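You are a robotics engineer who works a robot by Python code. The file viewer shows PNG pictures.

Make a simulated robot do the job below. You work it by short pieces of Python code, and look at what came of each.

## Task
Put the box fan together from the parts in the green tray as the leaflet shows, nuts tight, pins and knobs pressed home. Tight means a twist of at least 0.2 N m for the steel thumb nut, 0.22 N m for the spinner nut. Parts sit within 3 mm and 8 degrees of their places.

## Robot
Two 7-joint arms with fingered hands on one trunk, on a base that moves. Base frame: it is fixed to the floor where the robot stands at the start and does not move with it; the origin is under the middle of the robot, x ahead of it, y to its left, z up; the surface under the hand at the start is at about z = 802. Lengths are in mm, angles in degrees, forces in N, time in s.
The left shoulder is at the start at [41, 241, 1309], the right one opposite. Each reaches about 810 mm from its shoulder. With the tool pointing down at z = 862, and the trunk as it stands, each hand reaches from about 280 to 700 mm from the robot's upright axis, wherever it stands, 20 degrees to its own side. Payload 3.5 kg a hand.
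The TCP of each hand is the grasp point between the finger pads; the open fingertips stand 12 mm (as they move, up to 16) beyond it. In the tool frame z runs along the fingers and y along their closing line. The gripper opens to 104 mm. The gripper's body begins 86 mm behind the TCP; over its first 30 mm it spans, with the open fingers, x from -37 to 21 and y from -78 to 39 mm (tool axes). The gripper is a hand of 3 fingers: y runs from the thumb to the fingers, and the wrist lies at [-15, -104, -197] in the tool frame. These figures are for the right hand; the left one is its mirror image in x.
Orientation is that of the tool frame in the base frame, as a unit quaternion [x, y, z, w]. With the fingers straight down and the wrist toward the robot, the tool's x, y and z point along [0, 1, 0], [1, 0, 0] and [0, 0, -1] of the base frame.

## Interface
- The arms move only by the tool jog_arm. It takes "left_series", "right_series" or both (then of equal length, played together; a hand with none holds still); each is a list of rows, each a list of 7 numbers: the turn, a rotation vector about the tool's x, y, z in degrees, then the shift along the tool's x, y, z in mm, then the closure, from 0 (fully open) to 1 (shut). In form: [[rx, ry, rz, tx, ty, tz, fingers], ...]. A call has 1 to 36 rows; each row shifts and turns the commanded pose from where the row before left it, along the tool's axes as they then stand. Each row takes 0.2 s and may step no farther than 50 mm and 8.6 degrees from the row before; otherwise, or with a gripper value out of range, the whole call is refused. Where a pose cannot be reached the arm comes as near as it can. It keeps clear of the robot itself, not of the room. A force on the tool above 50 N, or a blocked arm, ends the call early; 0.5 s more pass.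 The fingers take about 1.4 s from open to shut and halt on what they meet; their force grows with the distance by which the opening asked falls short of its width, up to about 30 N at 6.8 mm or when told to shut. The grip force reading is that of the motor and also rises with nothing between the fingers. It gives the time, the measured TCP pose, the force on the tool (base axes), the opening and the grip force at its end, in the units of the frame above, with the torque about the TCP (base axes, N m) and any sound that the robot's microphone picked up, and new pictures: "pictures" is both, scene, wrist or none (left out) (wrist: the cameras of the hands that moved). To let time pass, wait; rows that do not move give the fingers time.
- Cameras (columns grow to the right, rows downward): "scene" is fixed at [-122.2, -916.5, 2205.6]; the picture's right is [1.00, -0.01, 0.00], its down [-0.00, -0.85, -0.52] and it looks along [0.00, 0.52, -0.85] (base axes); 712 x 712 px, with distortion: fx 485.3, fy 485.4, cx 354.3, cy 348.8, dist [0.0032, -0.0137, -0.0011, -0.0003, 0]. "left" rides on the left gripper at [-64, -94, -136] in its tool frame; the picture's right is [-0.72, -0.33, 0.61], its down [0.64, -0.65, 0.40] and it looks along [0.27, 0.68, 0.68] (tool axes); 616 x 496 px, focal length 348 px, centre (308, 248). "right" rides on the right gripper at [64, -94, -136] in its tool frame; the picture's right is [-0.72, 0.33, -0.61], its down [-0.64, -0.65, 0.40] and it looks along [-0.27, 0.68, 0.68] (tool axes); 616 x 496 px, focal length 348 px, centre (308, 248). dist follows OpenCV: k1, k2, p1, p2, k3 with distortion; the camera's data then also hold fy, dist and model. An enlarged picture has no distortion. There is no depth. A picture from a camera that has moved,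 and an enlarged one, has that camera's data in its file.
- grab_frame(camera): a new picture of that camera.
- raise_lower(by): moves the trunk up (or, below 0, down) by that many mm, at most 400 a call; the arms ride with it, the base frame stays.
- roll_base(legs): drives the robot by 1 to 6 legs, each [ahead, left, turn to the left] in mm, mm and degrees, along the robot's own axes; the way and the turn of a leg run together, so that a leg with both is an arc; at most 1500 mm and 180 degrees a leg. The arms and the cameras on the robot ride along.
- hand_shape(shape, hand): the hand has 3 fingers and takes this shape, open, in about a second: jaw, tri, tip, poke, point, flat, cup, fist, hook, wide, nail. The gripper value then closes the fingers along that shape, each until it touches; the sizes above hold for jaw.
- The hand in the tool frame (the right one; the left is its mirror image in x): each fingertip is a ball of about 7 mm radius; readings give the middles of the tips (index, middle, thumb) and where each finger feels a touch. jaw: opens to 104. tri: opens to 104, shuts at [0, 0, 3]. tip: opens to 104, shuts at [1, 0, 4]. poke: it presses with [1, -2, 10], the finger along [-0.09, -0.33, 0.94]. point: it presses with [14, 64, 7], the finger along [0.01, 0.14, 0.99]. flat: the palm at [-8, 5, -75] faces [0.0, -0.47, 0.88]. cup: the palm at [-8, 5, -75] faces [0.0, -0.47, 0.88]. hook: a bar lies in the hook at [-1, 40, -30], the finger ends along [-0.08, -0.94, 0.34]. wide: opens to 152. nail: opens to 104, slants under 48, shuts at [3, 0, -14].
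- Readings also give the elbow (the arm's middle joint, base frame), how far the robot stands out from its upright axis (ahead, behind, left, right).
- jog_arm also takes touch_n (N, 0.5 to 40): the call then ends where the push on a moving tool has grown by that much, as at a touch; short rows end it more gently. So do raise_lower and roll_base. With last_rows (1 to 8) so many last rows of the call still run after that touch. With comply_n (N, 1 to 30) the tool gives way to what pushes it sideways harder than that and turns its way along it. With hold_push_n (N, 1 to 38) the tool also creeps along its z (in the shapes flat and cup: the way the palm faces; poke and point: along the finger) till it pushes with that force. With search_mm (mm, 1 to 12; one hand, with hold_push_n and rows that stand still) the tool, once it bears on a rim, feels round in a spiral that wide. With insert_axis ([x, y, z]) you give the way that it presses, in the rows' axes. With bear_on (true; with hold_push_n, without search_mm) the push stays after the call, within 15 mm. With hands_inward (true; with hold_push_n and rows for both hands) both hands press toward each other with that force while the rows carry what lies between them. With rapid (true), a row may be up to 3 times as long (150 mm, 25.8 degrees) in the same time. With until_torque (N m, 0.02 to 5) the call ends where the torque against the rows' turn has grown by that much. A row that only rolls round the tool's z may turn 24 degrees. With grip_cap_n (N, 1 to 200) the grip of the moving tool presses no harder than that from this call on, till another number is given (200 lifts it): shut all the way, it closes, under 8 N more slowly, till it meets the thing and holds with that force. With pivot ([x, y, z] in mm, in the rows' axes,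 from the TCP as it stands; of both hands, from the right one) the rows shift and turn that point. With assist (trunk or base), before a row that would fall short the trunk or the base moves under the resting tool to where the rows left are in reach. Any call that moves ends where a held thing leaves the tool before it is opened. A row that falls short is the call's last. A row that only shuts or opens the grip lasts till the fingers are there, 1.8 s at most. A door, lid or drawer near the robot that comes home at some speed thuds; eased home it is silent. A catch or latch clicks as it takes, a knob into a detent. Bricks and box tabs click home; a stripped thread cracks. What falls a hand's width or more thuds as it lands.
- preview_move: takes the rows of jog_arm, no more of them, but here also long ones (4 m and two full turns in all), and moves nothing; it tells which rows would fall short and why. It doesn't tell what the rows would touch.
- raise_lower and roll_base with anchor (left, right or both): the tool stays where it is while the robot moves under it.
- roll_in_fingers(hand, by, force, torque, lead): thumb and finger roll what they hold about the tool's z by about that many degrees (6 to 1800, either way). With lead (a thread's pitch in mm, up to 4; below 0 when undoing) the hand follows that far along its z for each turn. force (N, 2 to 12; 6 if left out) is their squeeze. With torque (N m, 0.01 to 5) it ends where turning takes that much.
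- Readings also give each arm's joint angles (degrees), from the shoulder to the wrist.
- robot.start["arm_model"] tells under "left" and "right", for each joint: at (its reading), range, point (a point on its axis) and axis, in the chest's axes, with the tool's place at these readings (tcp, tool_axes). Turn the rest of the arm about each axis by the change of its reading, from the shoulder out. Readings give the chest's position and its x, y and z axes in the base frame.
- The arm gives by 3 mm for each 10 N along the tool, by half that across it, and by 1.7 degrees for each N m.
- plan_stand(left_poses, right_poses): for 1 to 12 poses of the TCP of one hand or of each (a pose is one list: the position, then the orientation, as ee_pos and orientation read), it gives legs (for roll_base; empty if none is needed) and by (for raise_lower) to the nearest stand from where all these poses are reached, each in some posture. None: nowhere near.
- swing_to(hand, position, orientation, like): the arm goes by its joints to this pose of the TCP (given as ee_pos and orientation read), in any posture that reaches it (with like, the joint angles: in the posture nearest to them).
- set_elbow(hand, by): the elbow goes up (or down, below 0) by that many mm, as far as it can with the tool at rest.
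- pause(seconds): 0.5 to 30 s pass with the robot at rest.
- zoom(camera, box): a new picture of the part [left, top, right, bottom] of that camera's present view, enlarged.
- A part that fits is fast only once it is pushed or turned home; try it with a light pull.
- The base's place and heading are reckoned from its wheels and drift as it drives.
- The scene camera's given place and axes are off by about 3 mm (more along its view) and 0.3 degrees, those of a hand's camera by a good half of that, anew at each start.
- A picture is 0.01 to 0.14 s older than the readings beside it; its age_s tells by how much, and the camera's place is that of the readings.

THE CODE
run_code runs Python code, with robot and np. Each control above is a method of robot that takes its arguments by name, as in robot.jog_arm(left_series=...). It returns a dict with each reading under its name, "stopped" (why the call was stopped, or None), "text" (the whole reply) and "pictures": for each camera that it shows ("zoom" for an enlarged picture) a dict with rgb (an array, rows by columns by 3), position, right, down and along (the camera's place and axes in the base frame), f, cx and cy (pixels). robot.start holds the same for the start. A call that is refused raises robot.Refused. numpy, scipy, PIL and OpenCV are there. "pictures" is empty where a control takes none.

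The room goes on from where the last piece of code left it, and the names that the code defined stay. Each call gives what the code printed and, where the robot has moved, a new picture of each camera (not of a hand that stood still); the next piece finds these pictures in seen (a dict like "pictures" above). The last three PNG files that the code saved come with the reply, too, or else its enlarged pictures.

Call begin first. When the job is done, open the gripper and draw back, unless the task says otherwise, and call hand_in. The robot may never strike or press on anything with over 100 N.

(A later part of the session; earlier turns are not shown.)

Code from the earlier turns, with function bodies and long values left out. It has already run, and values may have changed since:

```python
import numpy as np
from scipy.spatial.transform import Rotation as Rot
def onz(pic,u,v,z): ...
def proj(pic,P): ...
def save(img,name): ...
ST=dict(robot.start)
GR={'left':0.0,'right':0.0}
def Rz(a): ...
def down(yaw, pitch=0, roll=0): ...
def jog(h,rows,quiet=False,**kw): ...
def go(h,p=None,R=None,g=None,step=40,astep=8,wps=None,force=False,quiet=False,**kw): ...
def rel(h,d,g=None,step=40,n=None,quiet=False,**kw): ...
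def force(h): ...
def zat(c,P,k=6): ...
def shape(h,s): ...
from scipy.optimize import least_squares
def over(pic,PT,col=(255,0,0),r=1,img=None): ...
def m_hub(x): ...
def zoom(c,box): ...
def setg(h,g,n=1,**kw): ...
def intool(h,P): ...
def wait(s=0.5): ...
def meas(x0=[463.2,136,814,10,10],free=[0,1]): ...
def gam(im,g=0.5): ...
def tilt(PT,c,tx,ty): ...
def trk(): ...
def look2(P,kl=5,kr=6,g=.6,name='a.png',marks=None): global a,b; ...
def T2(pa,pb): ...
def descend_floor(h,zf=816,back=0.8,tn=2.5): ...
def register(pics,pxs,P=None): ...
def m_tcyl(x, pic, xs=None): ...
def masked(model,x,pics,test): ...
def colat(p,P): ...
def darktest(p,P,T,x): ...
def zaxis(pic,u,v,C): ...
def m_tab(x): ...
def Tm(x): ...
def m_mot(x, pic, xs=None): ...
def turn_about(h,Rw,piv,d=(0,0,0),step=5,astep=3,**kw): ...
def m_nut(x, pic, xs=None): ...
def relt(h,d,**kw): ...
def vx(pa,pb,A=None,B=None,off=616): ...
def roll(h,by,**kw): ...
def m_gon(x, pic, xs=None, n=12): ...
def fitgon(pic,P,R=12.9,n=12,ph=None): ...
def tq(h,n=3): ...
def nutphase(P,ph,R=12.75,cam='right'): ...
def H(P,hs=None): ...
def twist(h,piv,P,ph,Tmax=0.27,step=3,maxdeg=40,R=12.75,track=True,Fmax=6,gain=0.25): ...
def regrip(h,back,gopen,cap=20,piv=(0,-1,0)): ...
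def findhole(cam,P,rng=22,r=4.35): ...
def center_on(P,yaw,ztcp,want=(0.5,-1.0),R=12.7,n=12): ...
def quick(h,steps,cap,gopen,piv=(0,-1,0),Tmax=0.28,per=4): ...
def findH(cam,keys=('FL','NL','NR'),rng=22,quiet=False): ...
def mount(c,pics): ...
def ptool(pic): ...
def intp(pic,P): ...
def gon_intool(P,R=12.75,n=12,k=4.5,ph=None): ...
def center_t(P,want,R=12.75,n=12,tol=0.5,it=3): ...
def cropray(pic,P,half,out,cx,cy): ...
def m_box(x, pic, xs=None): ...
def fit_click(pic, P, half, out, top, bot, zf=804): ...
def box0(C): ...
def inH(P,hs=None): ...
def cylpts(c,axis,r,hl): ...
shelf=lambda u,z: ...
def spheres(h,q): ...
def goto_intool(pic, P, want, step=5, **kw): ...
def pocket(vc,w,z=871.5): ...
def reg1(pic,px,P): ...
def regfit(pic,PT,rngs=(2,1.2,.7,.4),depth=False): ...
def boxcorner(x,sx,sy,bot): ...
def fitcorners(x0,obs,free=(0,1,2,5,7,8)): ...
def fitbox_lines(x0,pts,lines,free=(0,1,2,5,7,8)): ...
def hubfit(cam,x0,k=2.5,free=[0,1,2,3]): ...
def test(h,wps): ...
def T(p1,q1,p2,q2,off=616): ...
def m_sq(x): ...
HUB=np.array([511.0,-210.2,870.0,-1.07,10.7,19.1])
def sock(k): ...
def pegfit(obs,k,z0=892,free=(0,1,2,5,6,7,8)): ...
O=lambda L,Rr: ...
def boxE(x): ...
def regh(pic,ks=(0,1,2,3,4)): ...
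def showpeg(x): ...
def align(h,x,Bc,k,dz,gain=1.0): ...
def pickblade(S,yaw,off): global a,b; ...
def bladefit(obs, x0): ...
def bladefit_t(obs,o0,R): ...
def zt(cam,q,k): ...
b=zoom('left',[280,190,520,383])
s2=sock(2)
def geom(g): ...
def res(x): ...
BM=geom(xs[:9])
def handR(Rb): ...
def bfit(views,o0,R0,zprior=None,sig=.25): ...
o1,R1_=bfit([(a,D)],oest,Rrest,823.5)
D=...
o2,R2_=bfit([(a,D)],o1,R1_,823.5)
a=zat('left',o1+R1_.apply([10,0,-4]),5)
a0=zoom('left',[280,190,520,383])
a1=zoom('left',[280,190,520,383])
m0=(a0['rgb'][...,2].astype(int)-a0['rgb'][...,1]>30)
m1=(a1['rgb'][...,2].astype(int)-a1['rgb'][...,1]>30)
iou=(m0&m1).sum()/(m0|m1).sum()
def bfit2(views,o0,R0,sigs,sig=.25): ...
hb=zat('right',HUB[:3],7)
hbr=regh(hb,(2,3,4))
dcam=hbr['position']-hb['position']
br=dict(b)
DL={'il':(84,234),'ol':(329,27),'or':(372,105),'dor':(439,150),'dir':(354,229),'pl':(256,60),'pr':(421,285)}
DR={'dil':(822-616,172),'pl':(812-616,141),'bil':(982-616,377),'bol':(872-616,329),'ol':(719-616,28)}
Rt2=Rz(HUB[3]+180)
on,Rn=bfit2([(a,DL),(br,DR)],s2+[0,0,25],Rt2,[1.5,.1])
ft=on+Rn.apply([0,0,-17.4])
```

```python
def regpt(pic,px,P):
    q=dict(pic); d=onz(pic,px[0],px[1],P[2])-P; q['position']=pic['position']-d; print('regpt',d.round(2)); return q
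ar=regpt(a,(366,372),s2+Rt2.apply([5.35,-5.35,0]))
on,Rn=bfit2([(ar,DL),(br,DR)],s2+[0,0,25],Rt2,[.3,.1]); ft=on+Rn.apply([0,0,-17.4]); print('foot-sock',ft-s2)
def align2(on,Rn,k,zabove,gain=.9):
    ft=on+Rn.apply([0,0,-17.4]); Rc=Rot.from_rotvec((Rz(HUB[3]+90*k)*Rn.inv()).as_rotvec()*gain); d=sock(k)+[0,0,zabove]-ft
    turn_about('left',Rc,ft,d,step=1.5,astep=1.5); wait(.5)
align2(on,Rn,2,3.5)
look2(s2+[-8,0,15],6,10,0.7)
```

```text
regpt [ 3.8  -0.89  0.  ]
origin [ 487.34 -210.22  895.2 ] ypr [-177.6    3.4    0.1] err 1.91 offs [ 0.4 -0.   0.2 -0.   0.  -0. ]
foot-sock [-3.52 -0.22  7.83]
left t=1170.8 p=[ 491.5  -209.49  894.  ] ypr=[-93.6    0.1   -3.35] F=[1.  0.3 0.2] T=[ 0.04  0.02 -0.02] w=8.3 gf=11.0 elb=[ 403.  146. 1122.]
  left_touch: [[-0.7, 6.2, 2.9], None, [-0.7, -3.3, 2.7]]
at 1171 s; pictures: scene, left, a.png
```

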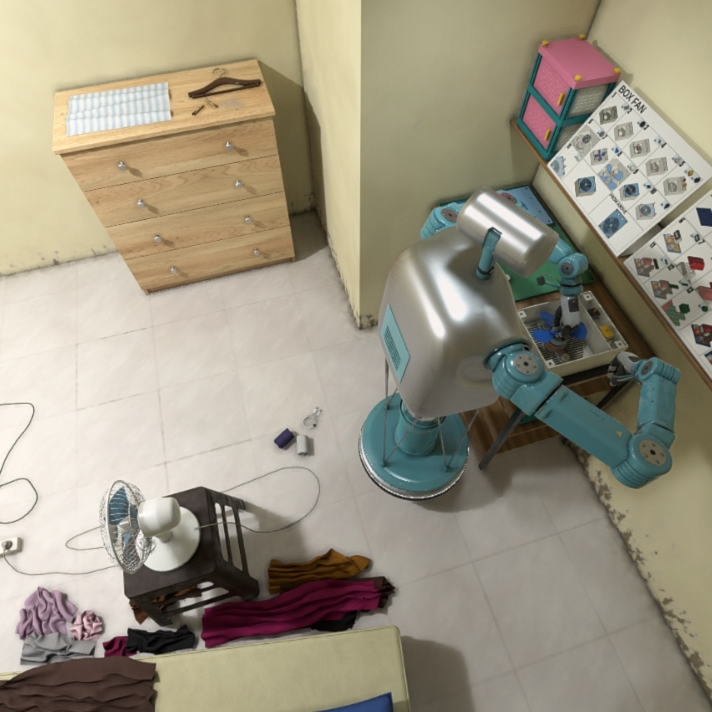

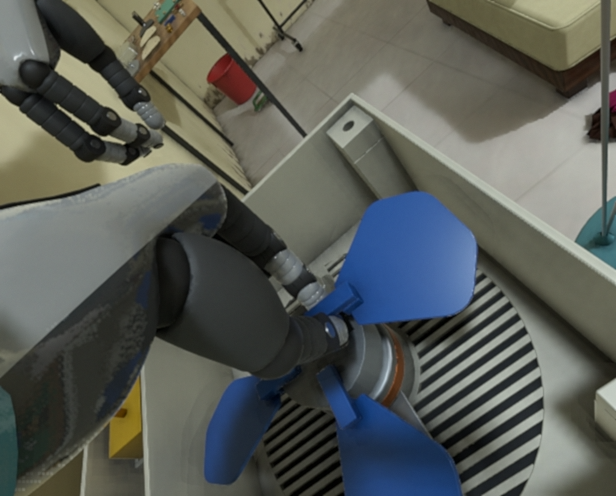

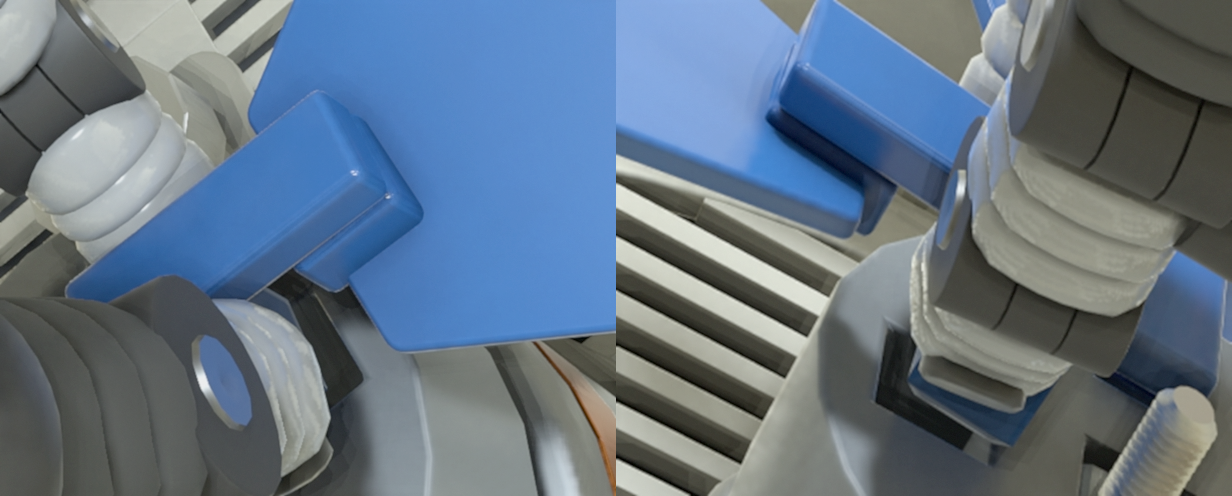

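```python
br=dict(b); br['position']=b['position']+dcam
ar=regpt(a,(364,379),s2+Rt2.apply([5.35,-5.35,0]))
DL={'il':(65,295),'ol':(317,89),'or':(358,172),'dor':(425,214),'dir':(335,293),'pl':(246,116),'pr':(400,351)}
DR={'dil':(867-616,236),'pl':(858-616,207),'bil':(1012-616,446),'bol':(908-616,383),'ol':(800-616,62)}
on,Rn=bfit2([(ar,DL),(br,DR)],s2+[0,0,21],Rt2,[.3,.1]); ft=on+Rn.apply([0,0,-17.4]); print('foot-sock',ft-s2)
for p_,D in((ar,DL),(br,DR)): print({n:(proj(p_,on+Rn.apply(BM[n]))[0]-np.array(px)).round(0).tolist() for n,px in D.items()})
Pm=np.array([on+Rn.apply(q) for q in BM.values()])
save(np.hstack([over(p_,Pm,img=over(p_,m_hub(HUB),img=gam(p_['rgb'],.7),r=.8),r=2,col=(255,255,0)) for p_ in(ar,br)]),'a.png')
```

```text
regpt [ 3.4  -0.81  0.  ]
origin [ 493.87 -210.17  890.61] ypr [176.4  -1.6  -0.3] err 0.69 offs [ 0.1  0.1  0.1 -0.  -0.  -0. ]
foot-sock [ 1.5  -0.04  3.21]
{'il': [3.0, -5.0], 'ol': [1.0, 4.0], 'or': [4.0, 1.0], 'dor': [2.0, 3.0], 'dir': [-2.0, -5.0], 'pl': [-3.0, 1.0], 'pr': [3.0, -4.0]}
{'dil': [1.0, -4.0], 'pl': [3.0, 7.0], 'bil': [1.0, -0.0], 'bol': [-2.0, -1.0], 'ol': [-1.0, -2.0]}
at 1171 s; pictures: a.png
```

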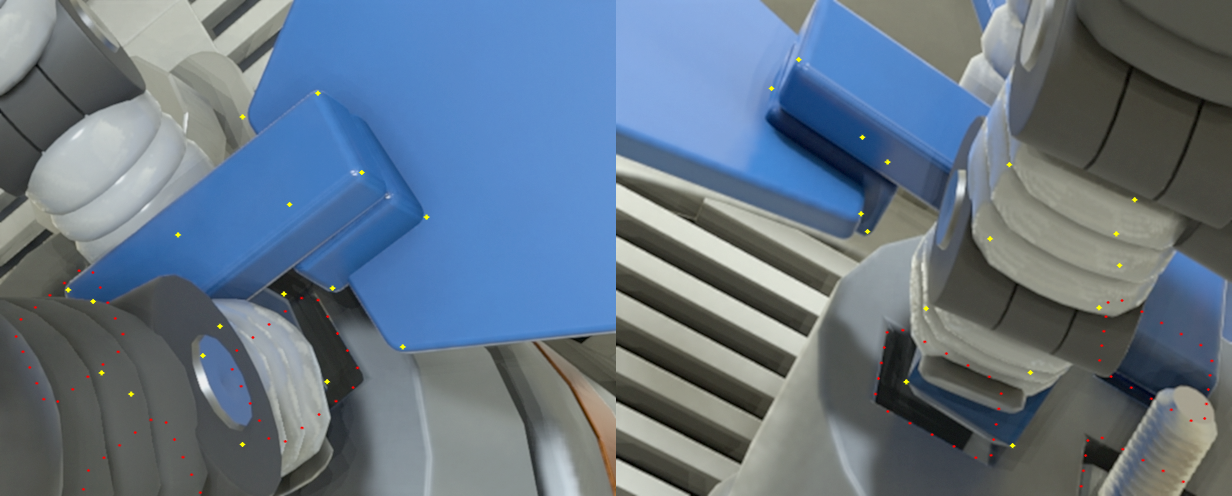

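```python
HUB[3]=-0.4; Rt2=Rz(HUB[3]+180); 
align2(on,Rn,2,2.2)
look2(s2+[-8,0,15],6,10,0.7)
```

```text
left t=1172.2 p=[ 489.86 -208.29  893.5 ] ypr=[-90.37   0.3   -2.01] F=[-0.6  0.5 -0.3] T=[-0.03 -0.01 -0.04] w=8.3 gf=11.2 elb=[ 402.  152. 1122.]
  left_touch: [[-1.5, 6.3, 2.6], None, [0.3, -4.0, 2.5]]
at 1173 s; pictures: scene, left, a.png
```

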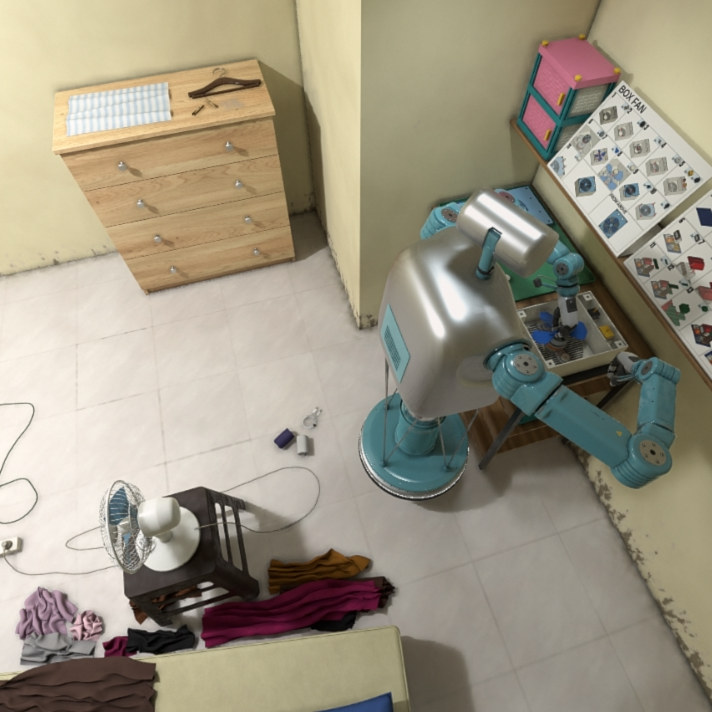

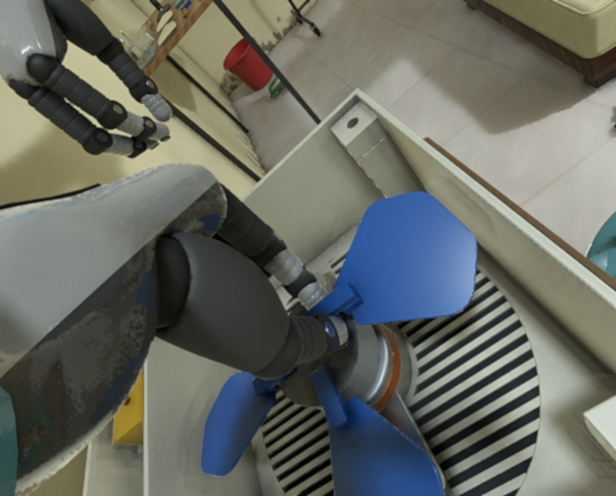

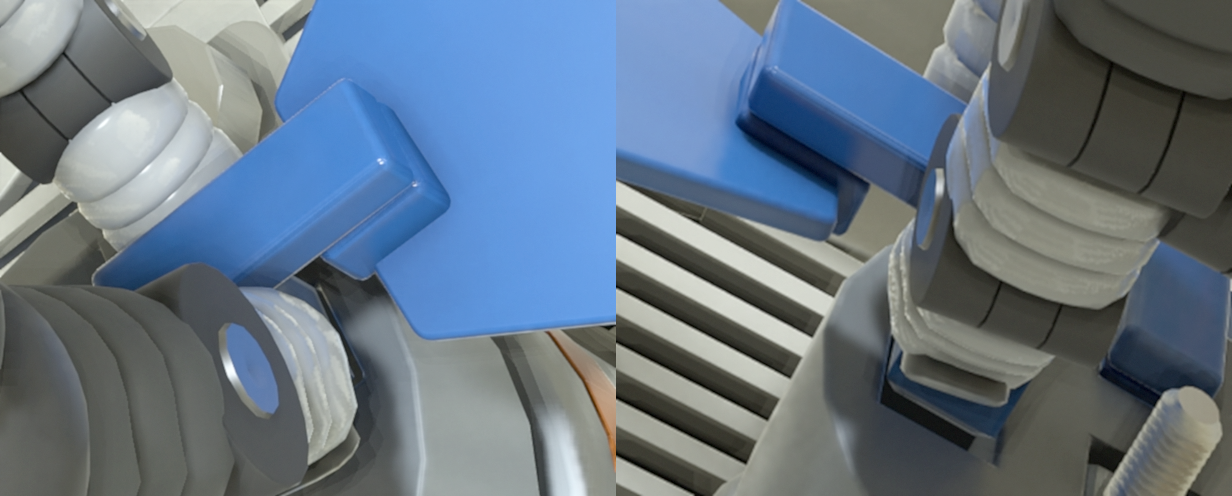

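```python
br=regpt(b,(879-616,403),s2+Rt2.apply([5.35,5.35,0])); ar=regpt(a,(369,383),s2+Rt2.apply([5.35,-5.35,0]))
DL={'il':(91,284),'ol':(344,77),'or':(386,160),'dor':(452,202),'dir':(362,281),'pl':(273,105),'pr':(425,339),'bor':(354,371)}
DR={'dil':(842-616,234),'pl':(832-616,205),'bil':(996-616,438),'bol':(887-616,381),'ol':(768-616,68)}
on,Rn=bfit2([(ar,DL),(br,DR)],s2+[0,0,20],Rt2,[.3,.1]); ft=on+Rn.apply([0,0,-17.4]); d=s2-ft; print(d)
rel('left',[d[0],d[1],-0.7],step=.7,quiet=True); wait(.5)
rel('left',[0,0,-7],step=.7,touch_n=1.8); wait(.5); print(force('left'))
look2(s2+[-8,0,12],6,10,0.7)
```

```text
regpt [-0.65  2.78  0.  ]
regpt [ 3.11 -0.27  0.  ]
origin [ 491.32 -210.06  889.88] ypr [179.6  -0.2   0.3] err 0.97 offs [ 0.2  0.1  0.1 -0.  -0.  -0. ]
[ 0.63  0.14 -2.48]
left t=1176.4 p=[ 489.93 -209.15  886.4 ] ypr=[-90.48   0.29  -2.12] F=[-0.7 -0.9 -0.1] T=[-0.02  0.01  0.01] w=8.3 gf=11.6 elb=[ 397.  151. 1117.]
  left_touch: [[-1.7, 6.1, 2.9], None, [0.1, -4.5, 2.6]]
[ 0.38 -0.11 -0.9 ]
at 1177 s; pictures: scene, left, a.png
```

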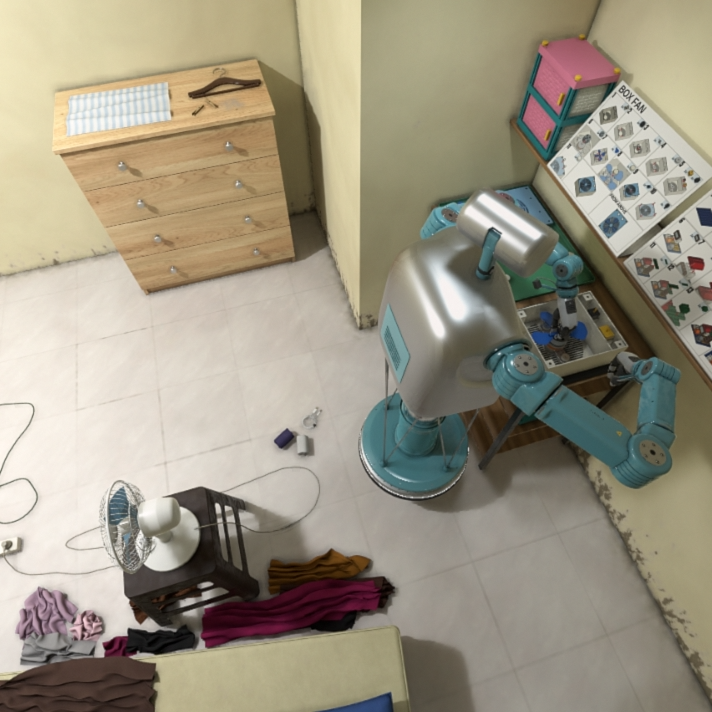

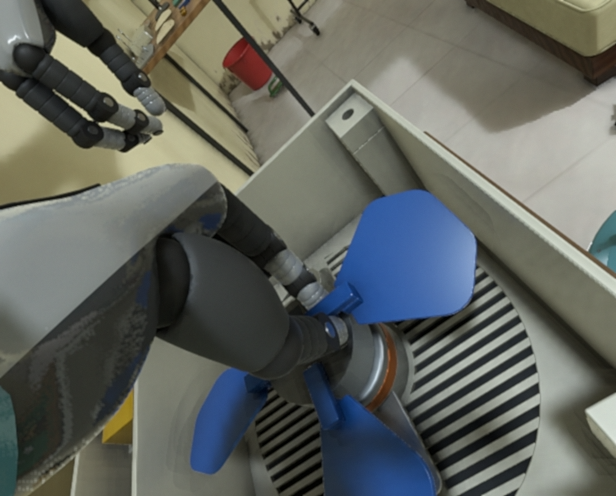

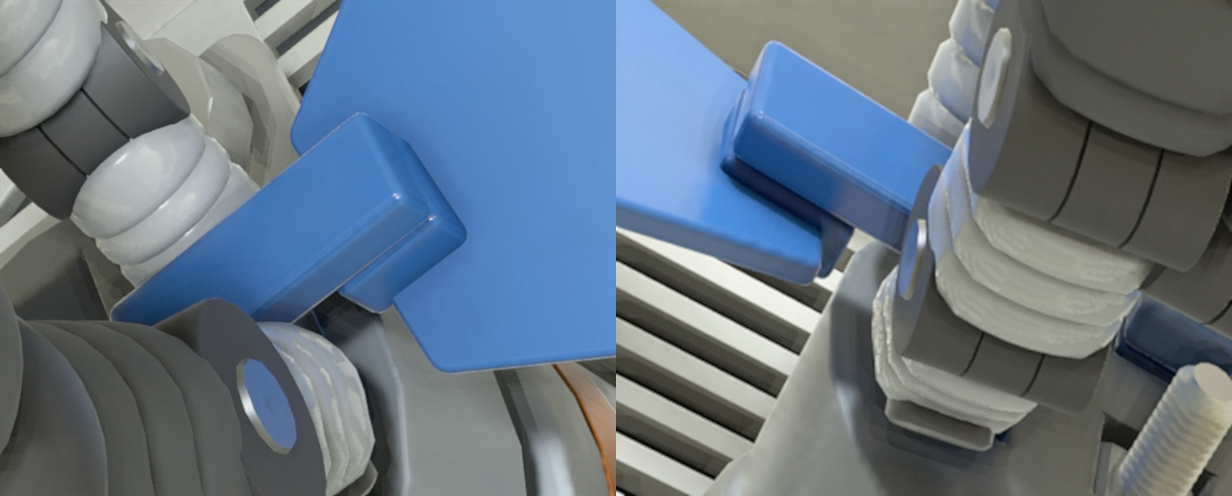

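```python
rel('left',[0,0,-8],step=.7,touch_n=3); wait(.5); print(force('left'))
setg('left',0.82,grip_cap_n=7); wait(.5)
rel('left',[0,0,25],step=4,touch_n=4); wait(.5)
look2(s2+[-8,0,6],4,7,0.7)
```

```text
left t=1178.9 p=[ 489.27 -208.54  884.2 ] ypr=[-90.48   0.29  -2.12] F=[ 0.9 -0.4  1.2] T=[ 0.01  0.03 -0.01] w=8.4 gf=10.7 elb=[ 398.  150. 1115.]
  STOPPED: stopped in row 8 (left hand): the force on the tool changed by as much as was asked; the commanded pose now lies on the row's line, as far along as the tool got
  left_touch: [[-1.3, 6.1, 4.1], None, [-1.0, -4.9, 3.4]]
  stopped in row 8 (left hand): the force on the tool changed by as much as was asked; the commanded pose now lies on the row's line, as far along as the tool got
[-1.4  -1.26  0.2 ]
w 19.7 gf 0.0 tips [[0.2, 16.4, 3.6], [9.0, -2.8, -59.1], [-0.3, -15.4, 3.2]] {'left_mean force': [-0.05, -0.32, 0.69], 'left_touch': [None, None, [-0.4, -17.3, 12.0]], 'right_mean force': [0.27, 0.15, 0.09]}
left t=1183.2 p=[ 489.   -208.77  908.7 ] ypr=[-90.36   0.42  -2.02] F=[ 0.3 -0.2  0.4] T=[ 0.01  0.01 -0.01] w=19.9 gf=0.1 elb=[ 404.  153. 1125.]
at 1184 s; pictures: scene, left, a.png
```

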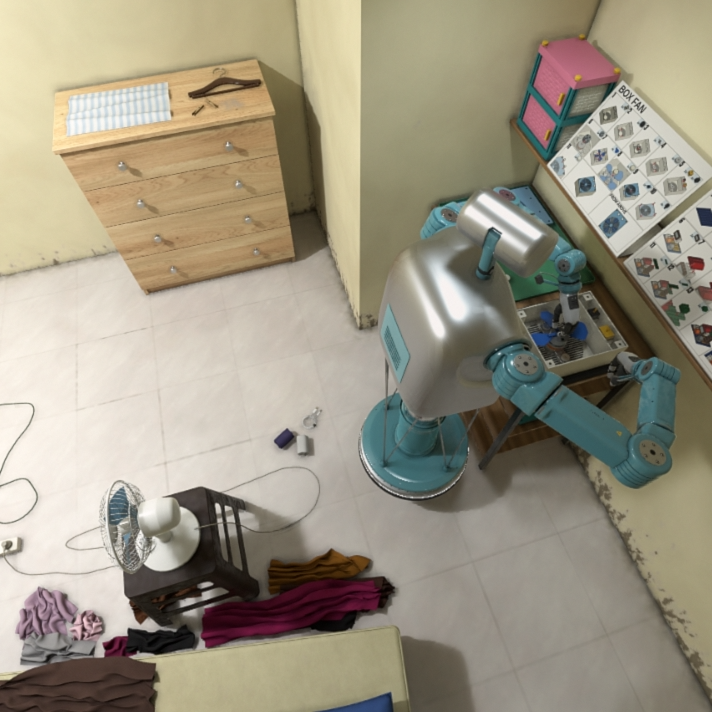

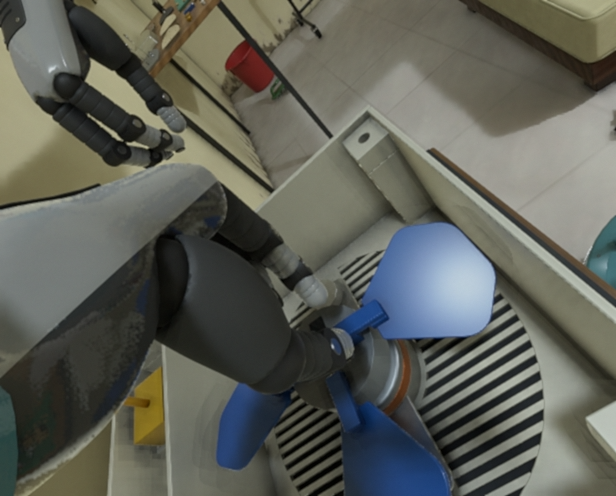

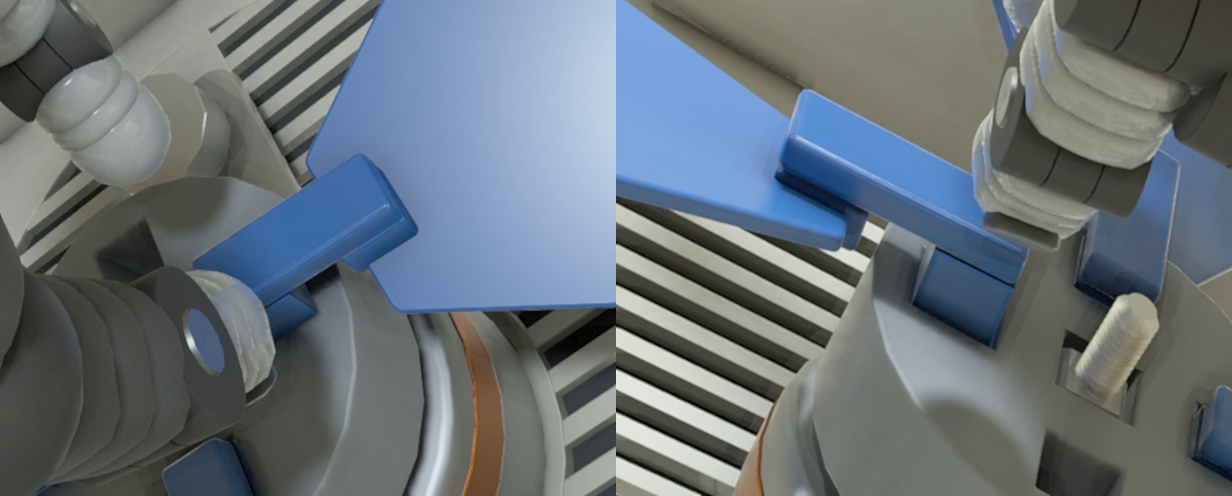

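```python
setg('left',0.99,grip_cap_n=5); wait(.5)
go('left',(494.3,-210.3,900),down(-90.4),step=3); wait(.5)
rel('left',[0,0,-18],step=1,touch_n=5); wait(.5); print(force('left'))
rel('left',[0,0,22],step=5,quiet=True); wait(.5)
look2(s2+[-8,0,6],4,7,0.7)
```

```text
w 0.1 gf 5.2 tips [[-0.9, 4.0, 4.2], [7.9, -3.8, -48.5], [0.6, -7.5, 3.2]] {'left_mean force': [0.03, 0.16, 0.11], 'right_mean force': [-0.18, 0.02, -0.1]}
left t=1187.0 p=[ 494.35 -209.69  899.4 ] ypr=[-90.49   0.24   0.08] F=[-0.2 -0.   0.2] T=[-0.01  0.04  0.  ] w=0.1 gf=5.1 elb=[ 402.  155. 1124.]
left t=1191.7 p=[ 495.05 -209.78  886.8 ] ypr=[-90.49   0.24   0.08] F=[ 0.2 -0.4  3.1] T=[-0.    0.02 -0.02] w=0.1 gf=5.2 elb=[ 399.  148. 1114.]
  STOPPED: stopped in row 18 (left hand): the force on the tool changed by as much as was asked; the commanded pose now lies on the row's line, as far along as the tool got
  stopped in row 18 (left hand): the force on the tool changed by as much as was asked; the commanded pose now lies on the row's line, as far along as the tool got
[0.85 0.07 1.4 ]
at 1194 s; pictures: scene, left, a.png
```

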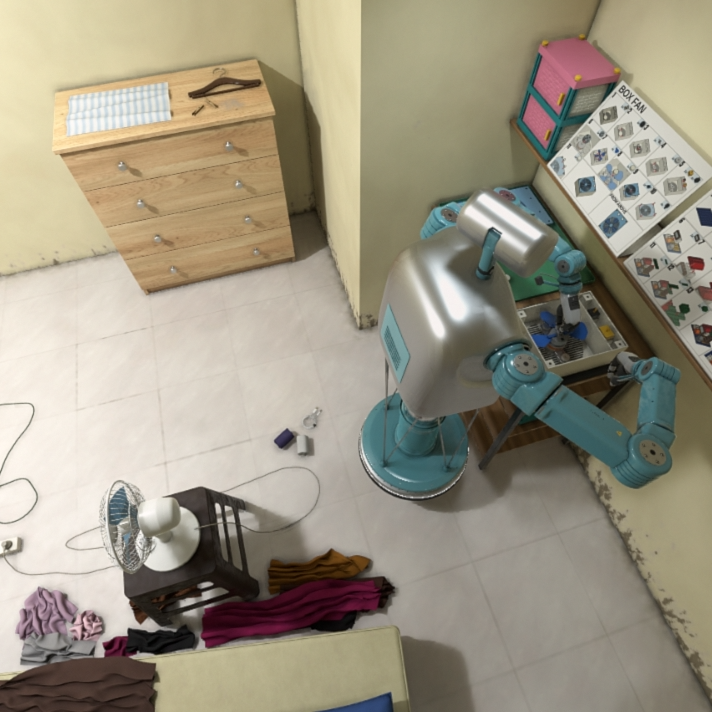

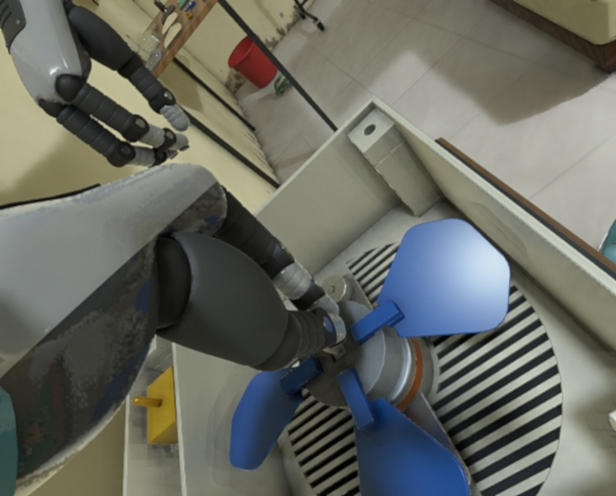

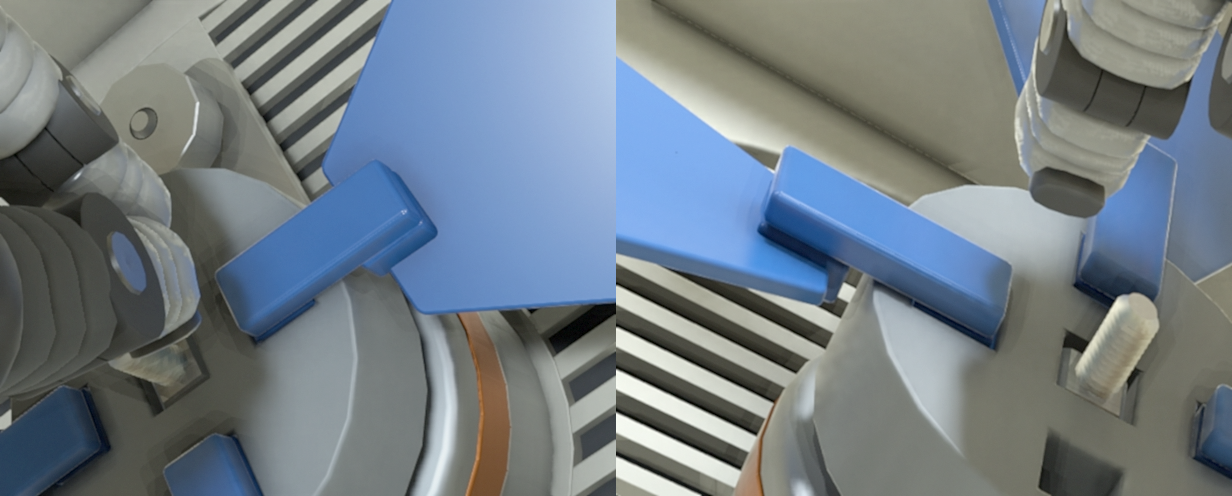

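```python
go('left',wps=[((495,-210,940),down(-90)),((500,100,940),down(0))],step=30,quiet=True)
shape('left','nail'); setg('left',0.82)
go('left',wps=[((440,400,900),down(90)),((400,470,852),down(90))],step=30); wait(.5)
a=zat('left',[418,470,826],5); save(gam(a['rgb'],.8),'a.png')
```

```text
left t=1198.2 p=[501.79  99.96 941.4 ] ypr=[-0.15  0.46  0.35] F=[ 1.  -0.1  0.7] T=[-0.01 -0.03  0.02] w=95.8 gf=0.1 elb=[ 218.  325. 1185.]
[[-0.3, 54.4, 3.9], [8.7, -4.3, -47.9], [0.3, -55.2, 3.3]]
w 18.7 gf 0.0 tips [[-3.0, 14.6, -13.6], [8.7, -4.3, -47.9], [-1.8, -17.0, -16.2]] {'left_mean force': [0.14, -0.02, 0.01], 'right_mean force': [0.09, -0.06, -0.01]}
left t=1204.5 p=[398.67 470.64 850.3 ] ypr=[89.99 -0.32  0.16] F=[ 1.  -0.5 -0.1] T=[-0.01 -0.02  0.01] w=17.3 gf=0.0 elb=[ 160.  335. 1209.]
at 1205 s; pictures: scene, left, a.png
```

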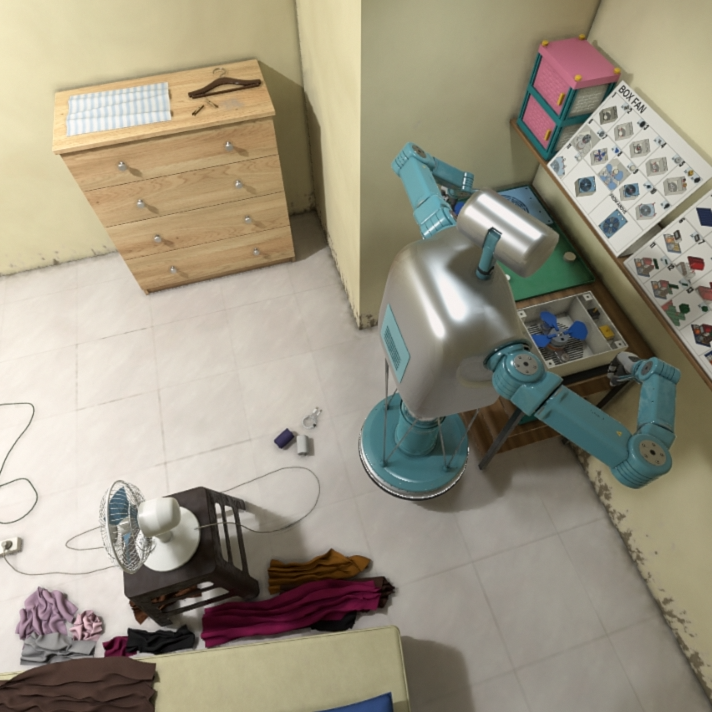

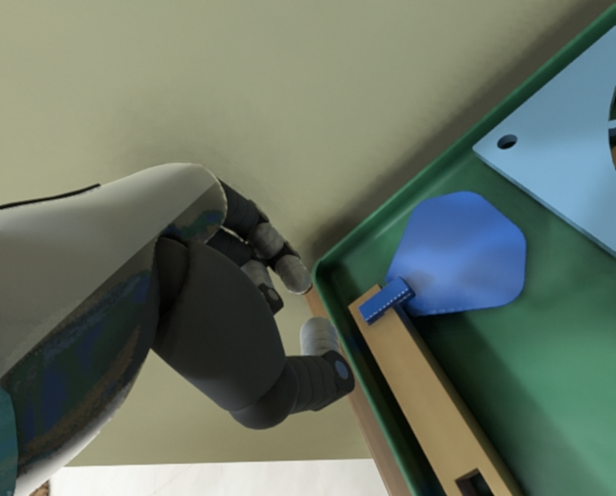

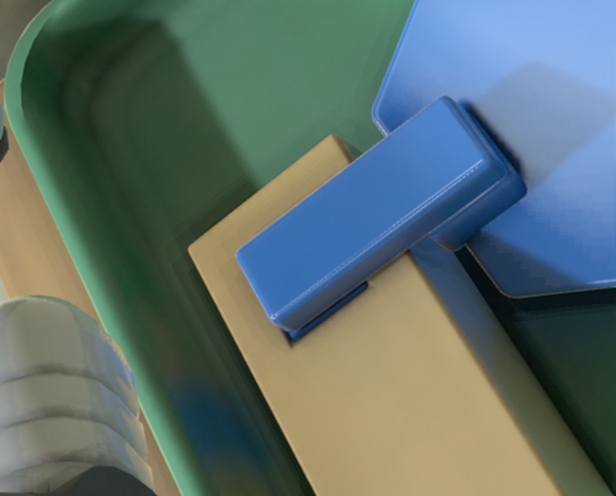

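```python
c1,c2=onz(a,291,346,823),onz(a,370,285,823); S=(c1+c2)/2+[0,5.35-0.7,0]; print(c1,c2,S)
R=down(90); t=S+R.apply([3.5,0.7,0])
setg('left',0.84)
go('left',(t[0],t[1],836),R,step=5,quiet=True); wait(.5)
go('left',(t[0],t[1],824),R,step=2,touch_n=2.5); wait(.5)
jog('left',[[0,0,0,0,0,0,GR['left']]]*8,hold_push_n=3)
a=zat('left',np.array(S)+[4,0,4],4)
jog('left',[[0,0,0,0,0,0,1.0]]*5,hold_push_n=3,grip_cap_n=6); GR['left']=1.0
wait(.5); print(ST['left_mean force'],ST['left_grip_width'],ST['left_grip_force'])
rel('left',[0,0,8],step=2,touch_n=5); wait(.5)
b=zat('left',np.array(S)+[4,0,10],4); save(np.hstack([gam(a['rgb'],.8),gam(b['rgb'],.8)]),'a.png')
```

```text
[410.24 463.8  823.  ] [421.09 463.86 823.  ] [415.66 468.48 823.  ]
w 16.8 gf 0.2 tips [[-3.7, 16.3, -12.9], [9.0, -4.4, -47.6], [-1.6, -16.3, -14.8]] {'left_mean force': [-0.55, -0.12, -0.19], 'right_mean force': [-0.03, -0.2, 0.34]}
left t=1209.0 p=[411.83 468.64 823.5 ] ypr=[90.44 -0.31  0.28] F=[-0.2  0.3  0.8] T=[-0.04 -0.03  0.02] w=16.6 gf=0.1 elb=[ 176.  331. 1188.]
left t=1211.2 p=[411.79 469.59 815.5 ] ypr=[90.44 -0.19  0.26] F=[-0.6 -0.   3.1] T=[ 0.02 -0.03 -0.05] w=16.7 gf=0.1 elb=[ 178.  332. 1186.]
  left_mean force: [-0.19, 0.27, 0.16]
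  left_touch: [[-7.4, 12.6, -6.3], None, None]
  right_mean force: [-0.06, 0.23, 0.02]
left t=1212.9 p=[411.84 470.51 814.9 ] ypr=[90.55 -0.19  0.26] F=[0.5 1.8 3.4] T=[ 0.02 -0.04  0.  ] w=8.4 gf=6.1 elb=[ 178.  332. 1186.]
  left_mean force: [-0.17, 0.71, 2.76]
  left_touch: [[-3.6, 7.7, -8.3], None, [-1.9, -4.1, -10.8]]
  right_mean force: [-0.04, -0.12, -0.11]
[-0.59, 1.33, 2.81] 8.0 6.1
left t=1214.6 p=[411.11 469.05 824.2 ] ypr=[90.44 -0.31  0.28] F=[-0.6  0.3 -0.6] T=[ 0.01 -0.   -0.03] w=6.9 gf=5.8 elb=[ 177.  330. 1193.]
  left_touch: [[0.1, 5.4, -8.6], None, [0.4, -4.9, -7.6]]
at 1215 s; pictures: scene, left, a.png
```

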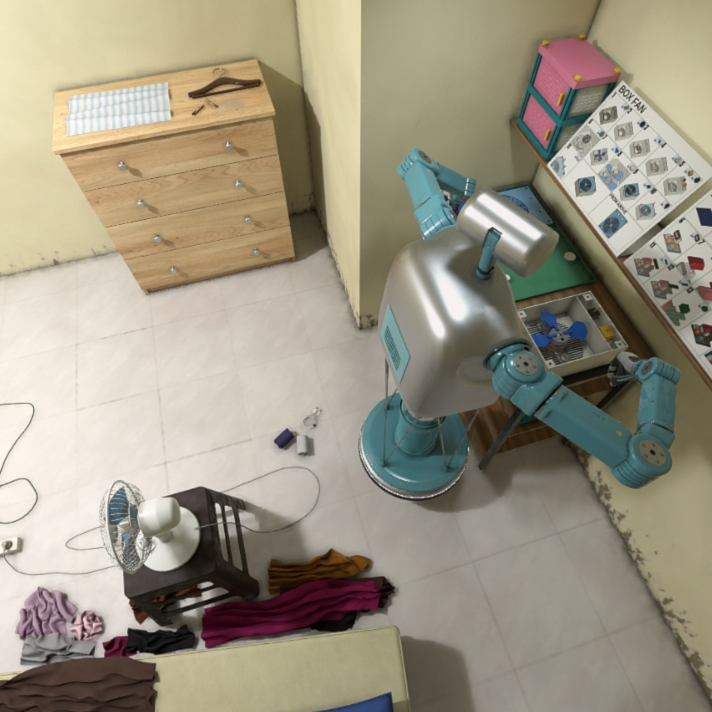

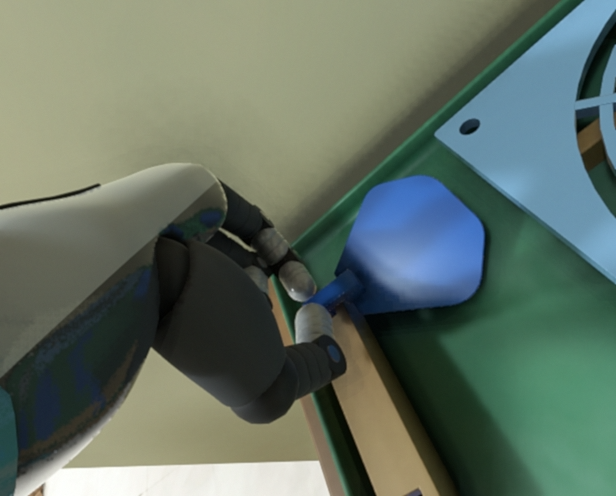

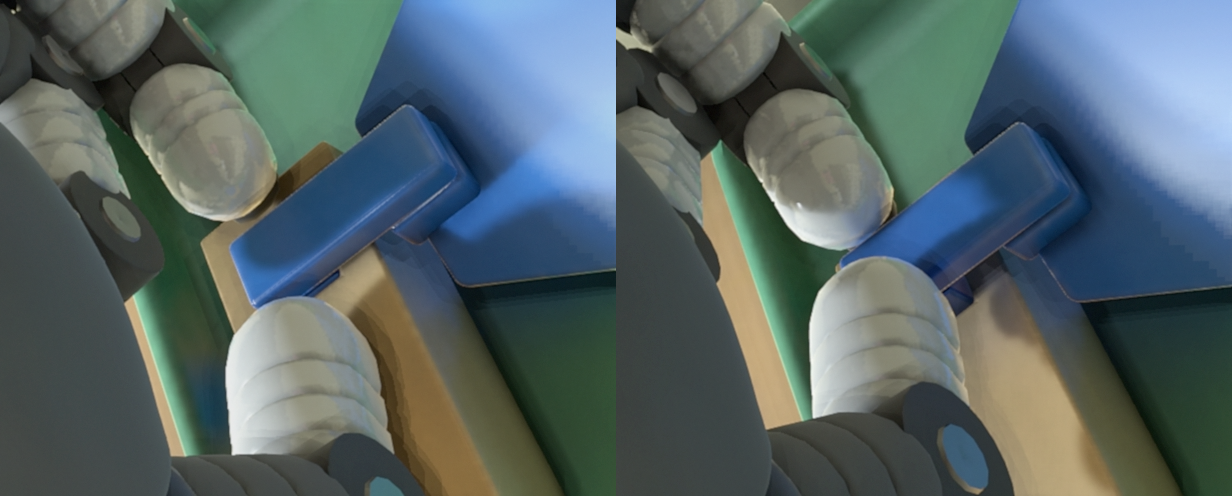

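```python
rel('left',[0,0,-9],step=1.5,touch_n=3); 
setg('left',0.84); wait(.5)
rel('left',[0,0,8],step=3,quiet=True)
t=S+np.array([4.0,1.2,0])
go('left',(t[0],t[1],824),R,step=2,touch_n=2.5); wait(.5)
jog('left',[[0,0,0,0,0,0,GR['left']]]*8,hold_push_n=3)
a=zat('left',np.array(S)+[4,0,4],4)
jog('left',[[0,0,0,0,0,0,1.0]]*5,hold_push_n=3,grip_cap_n=6); GR['left']=1.0
wait(.5); print(ST['left_mean force'],ST['left_grip_width'],ST['left_grip_force'])
rel('left',[0,0,8],step=2,touch_n=5); wait(.5)
b=zat('left',np.array(S)+[4,0,10],4); save(np.hstack([gam(a['rgb'],.8),gam(b['rgb'],.8)]),'a.png')
```

```text
left t=1216.8 p=[411.57 470.27 817.7 ] ypr=[90.44 -0.31  0.28] F=[0.3 0.4 0.4] T=[-0.03 -0.   -0.02] w=6.9 gf=6.0 elb=[ 179.  333. 1187.]
  STOPPED: stopped in row 5 (left hand): the force on the tool changed by as much as was asked; the commanded pose now lies on the row's line, as far along as the tool got
  left_touch: [[-0.4, 6.2, -7.9], None, [0.5, -4.7, -9.6]]
  stopped in row 5 (left hand): the force on the tool changed by as much as was asked; the commanded pose now lies on the row's line, as far along as the tool got
w 17.0 gf 0.0 tips [[-3.2, 16.1, -14.2], [9.0, -3.7, -48.2], [-3.4, -15.9, -14.4]] {'left_mean force': [-0.18, 0.22, 0.5], 'right_mean force': [-0.13, -0.06, -0.18]}
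left t=1221.0 p=[420.18 469.47 823.9 ] ypr=[89.98 -0.05 -0.34] F=[-0.4  0.8  1.1] T=[ 0.02  0.03 -0.02] w=17.0 gf=0.1 elb=[ 181.  333. 1188.]
left t=1223.6 p=[419.6  469.63 815.7 ] ypr=[89.87  0.07 -0.36] F=[ 1.1 -0.3  2. ] T=[0.03 0.   0.02] w=17.2 gf=0.2 elb=[ 182.  331. 1181.]
  left_mean force: [-0.11, 0.02, 0.25]
  left_touch: [[-6.1, 13.7, -7.2], None, None]
  right_mean force: [-0.21, -0.14, -0.13]
left t=1225.9 p=[418.7  470.83 814.7 ] ypr=[90.1   0.16 -0.49] F=[-1.7  2.8  2.5] T=[ 0.03 -0.01  0.  ] w=7.6 gf=5.9 elb=[ 182.  331. 1181.]
  left_mean force: [-1.05, 2.44, 3.42]
  left_touch: [[-2.2, 7.4, -9.0], None, [-1.2, -5.0, -11.0]]
  right_mean force: [0.06, 0.23, 0.3]
[-1.92, 2.43, 3.32] 7.6 5.9
left t=1227.6 p=[419.36 470.95 820.7 ] ypr=[89.87  0.08 -0.24] F=[-0.7  2.  -0.9] T=[-0.01 -0.01  0.01] w=6.2 gf=6.3 elb=[ 181.  333. 1186.]
  left_touch: [[1.7, 4.7, -7.9], None, [1.2, -6.0, -8.2]]
at 1228 s; pictures: scene, left, a.png
```

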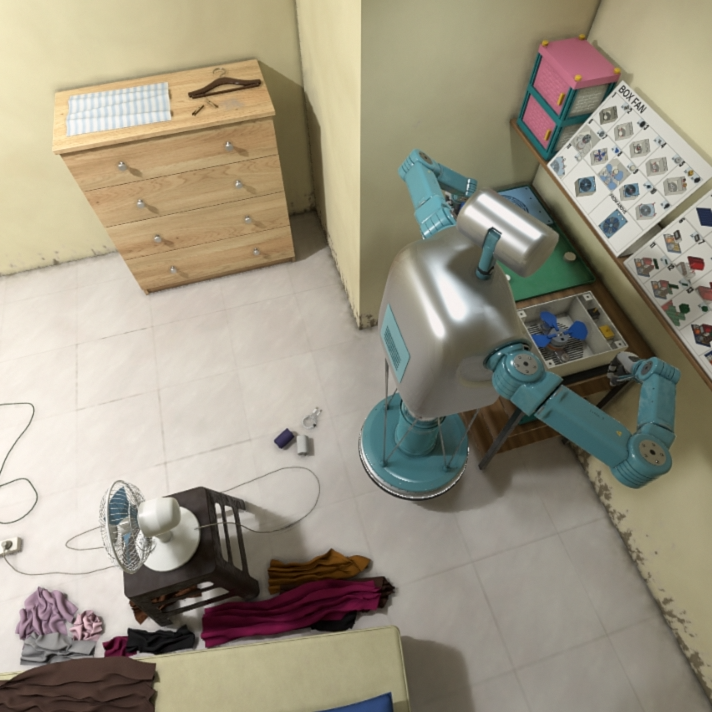

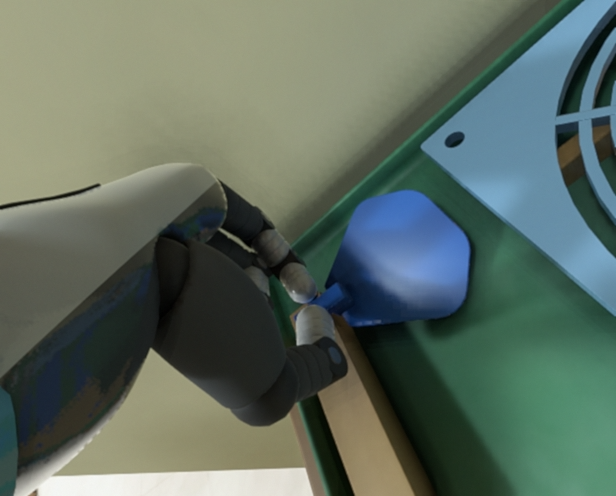

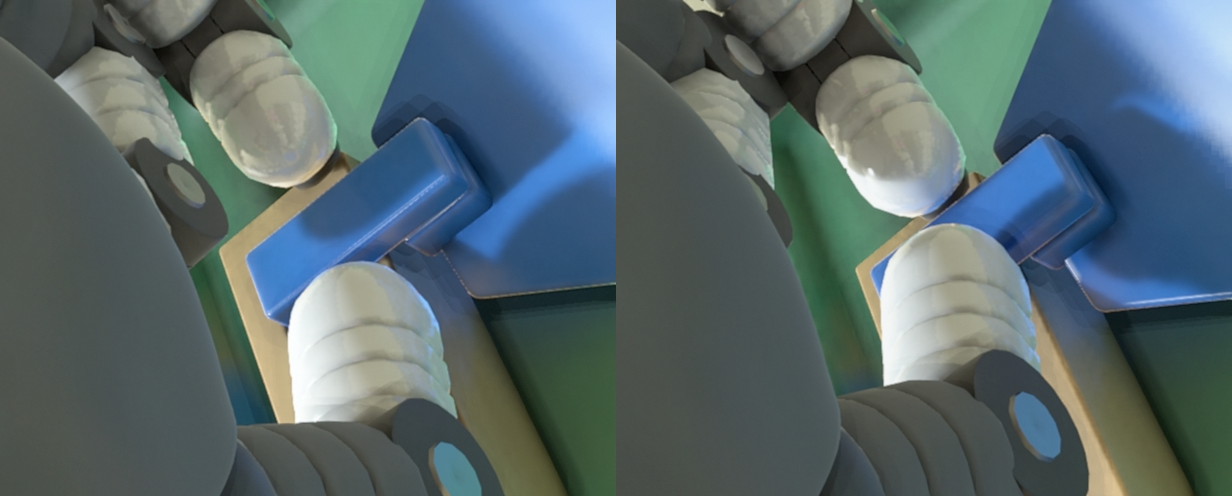

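```python
rel('left',[-0.4,1.0,0],step=1,quiet=True); wait(.5); print(ST['left_mean force'])
rel('left',[0,0,20],step=2,touch_n=4); wait(.5)
a=zoom('left',[280,150,520,343])
r=go('left',wps=[((430,400,843),down(90)),((470,240,843),down(90)),((530,200,843),down(90))],step=8); wait(.5)
b=zoom('left',[280,150,520,343]); save(np.hstack([gam(a['rgb'],.8),gam(b['rgb'],.8)]),'a.png')
```

```text
[-0.61, 0.48, -0.37]
left t=1230.9 p=[419.61 471.82 828.6 ] ypr=[89.98  0.07 -0.36] F=[-0.2 -0.1  0.5] T=[-0.01  0.02  0.  ] w=0.0 gf=4.6 elb=[ 179.  331. 1190.]
  STOPPED: stopped in row 6 (left hand): the held thing left the tool; the commanded pose is now the measured one
  stopped in row 6 (left hand): the held thing left the tool; the commanded pose is now the measured one
left t=1240.4 p=[528.21 200.78 843.8 ] ypr=[89.98  0.08 -0.24] F=[ 0.9 -0.1 -0.2] T=[-0.    0.02  0.  ] w=0.0 gf=6.2 elb=[ 301.  266. 1105.]
at 1241 s; pictures: scene, left, a.png
```

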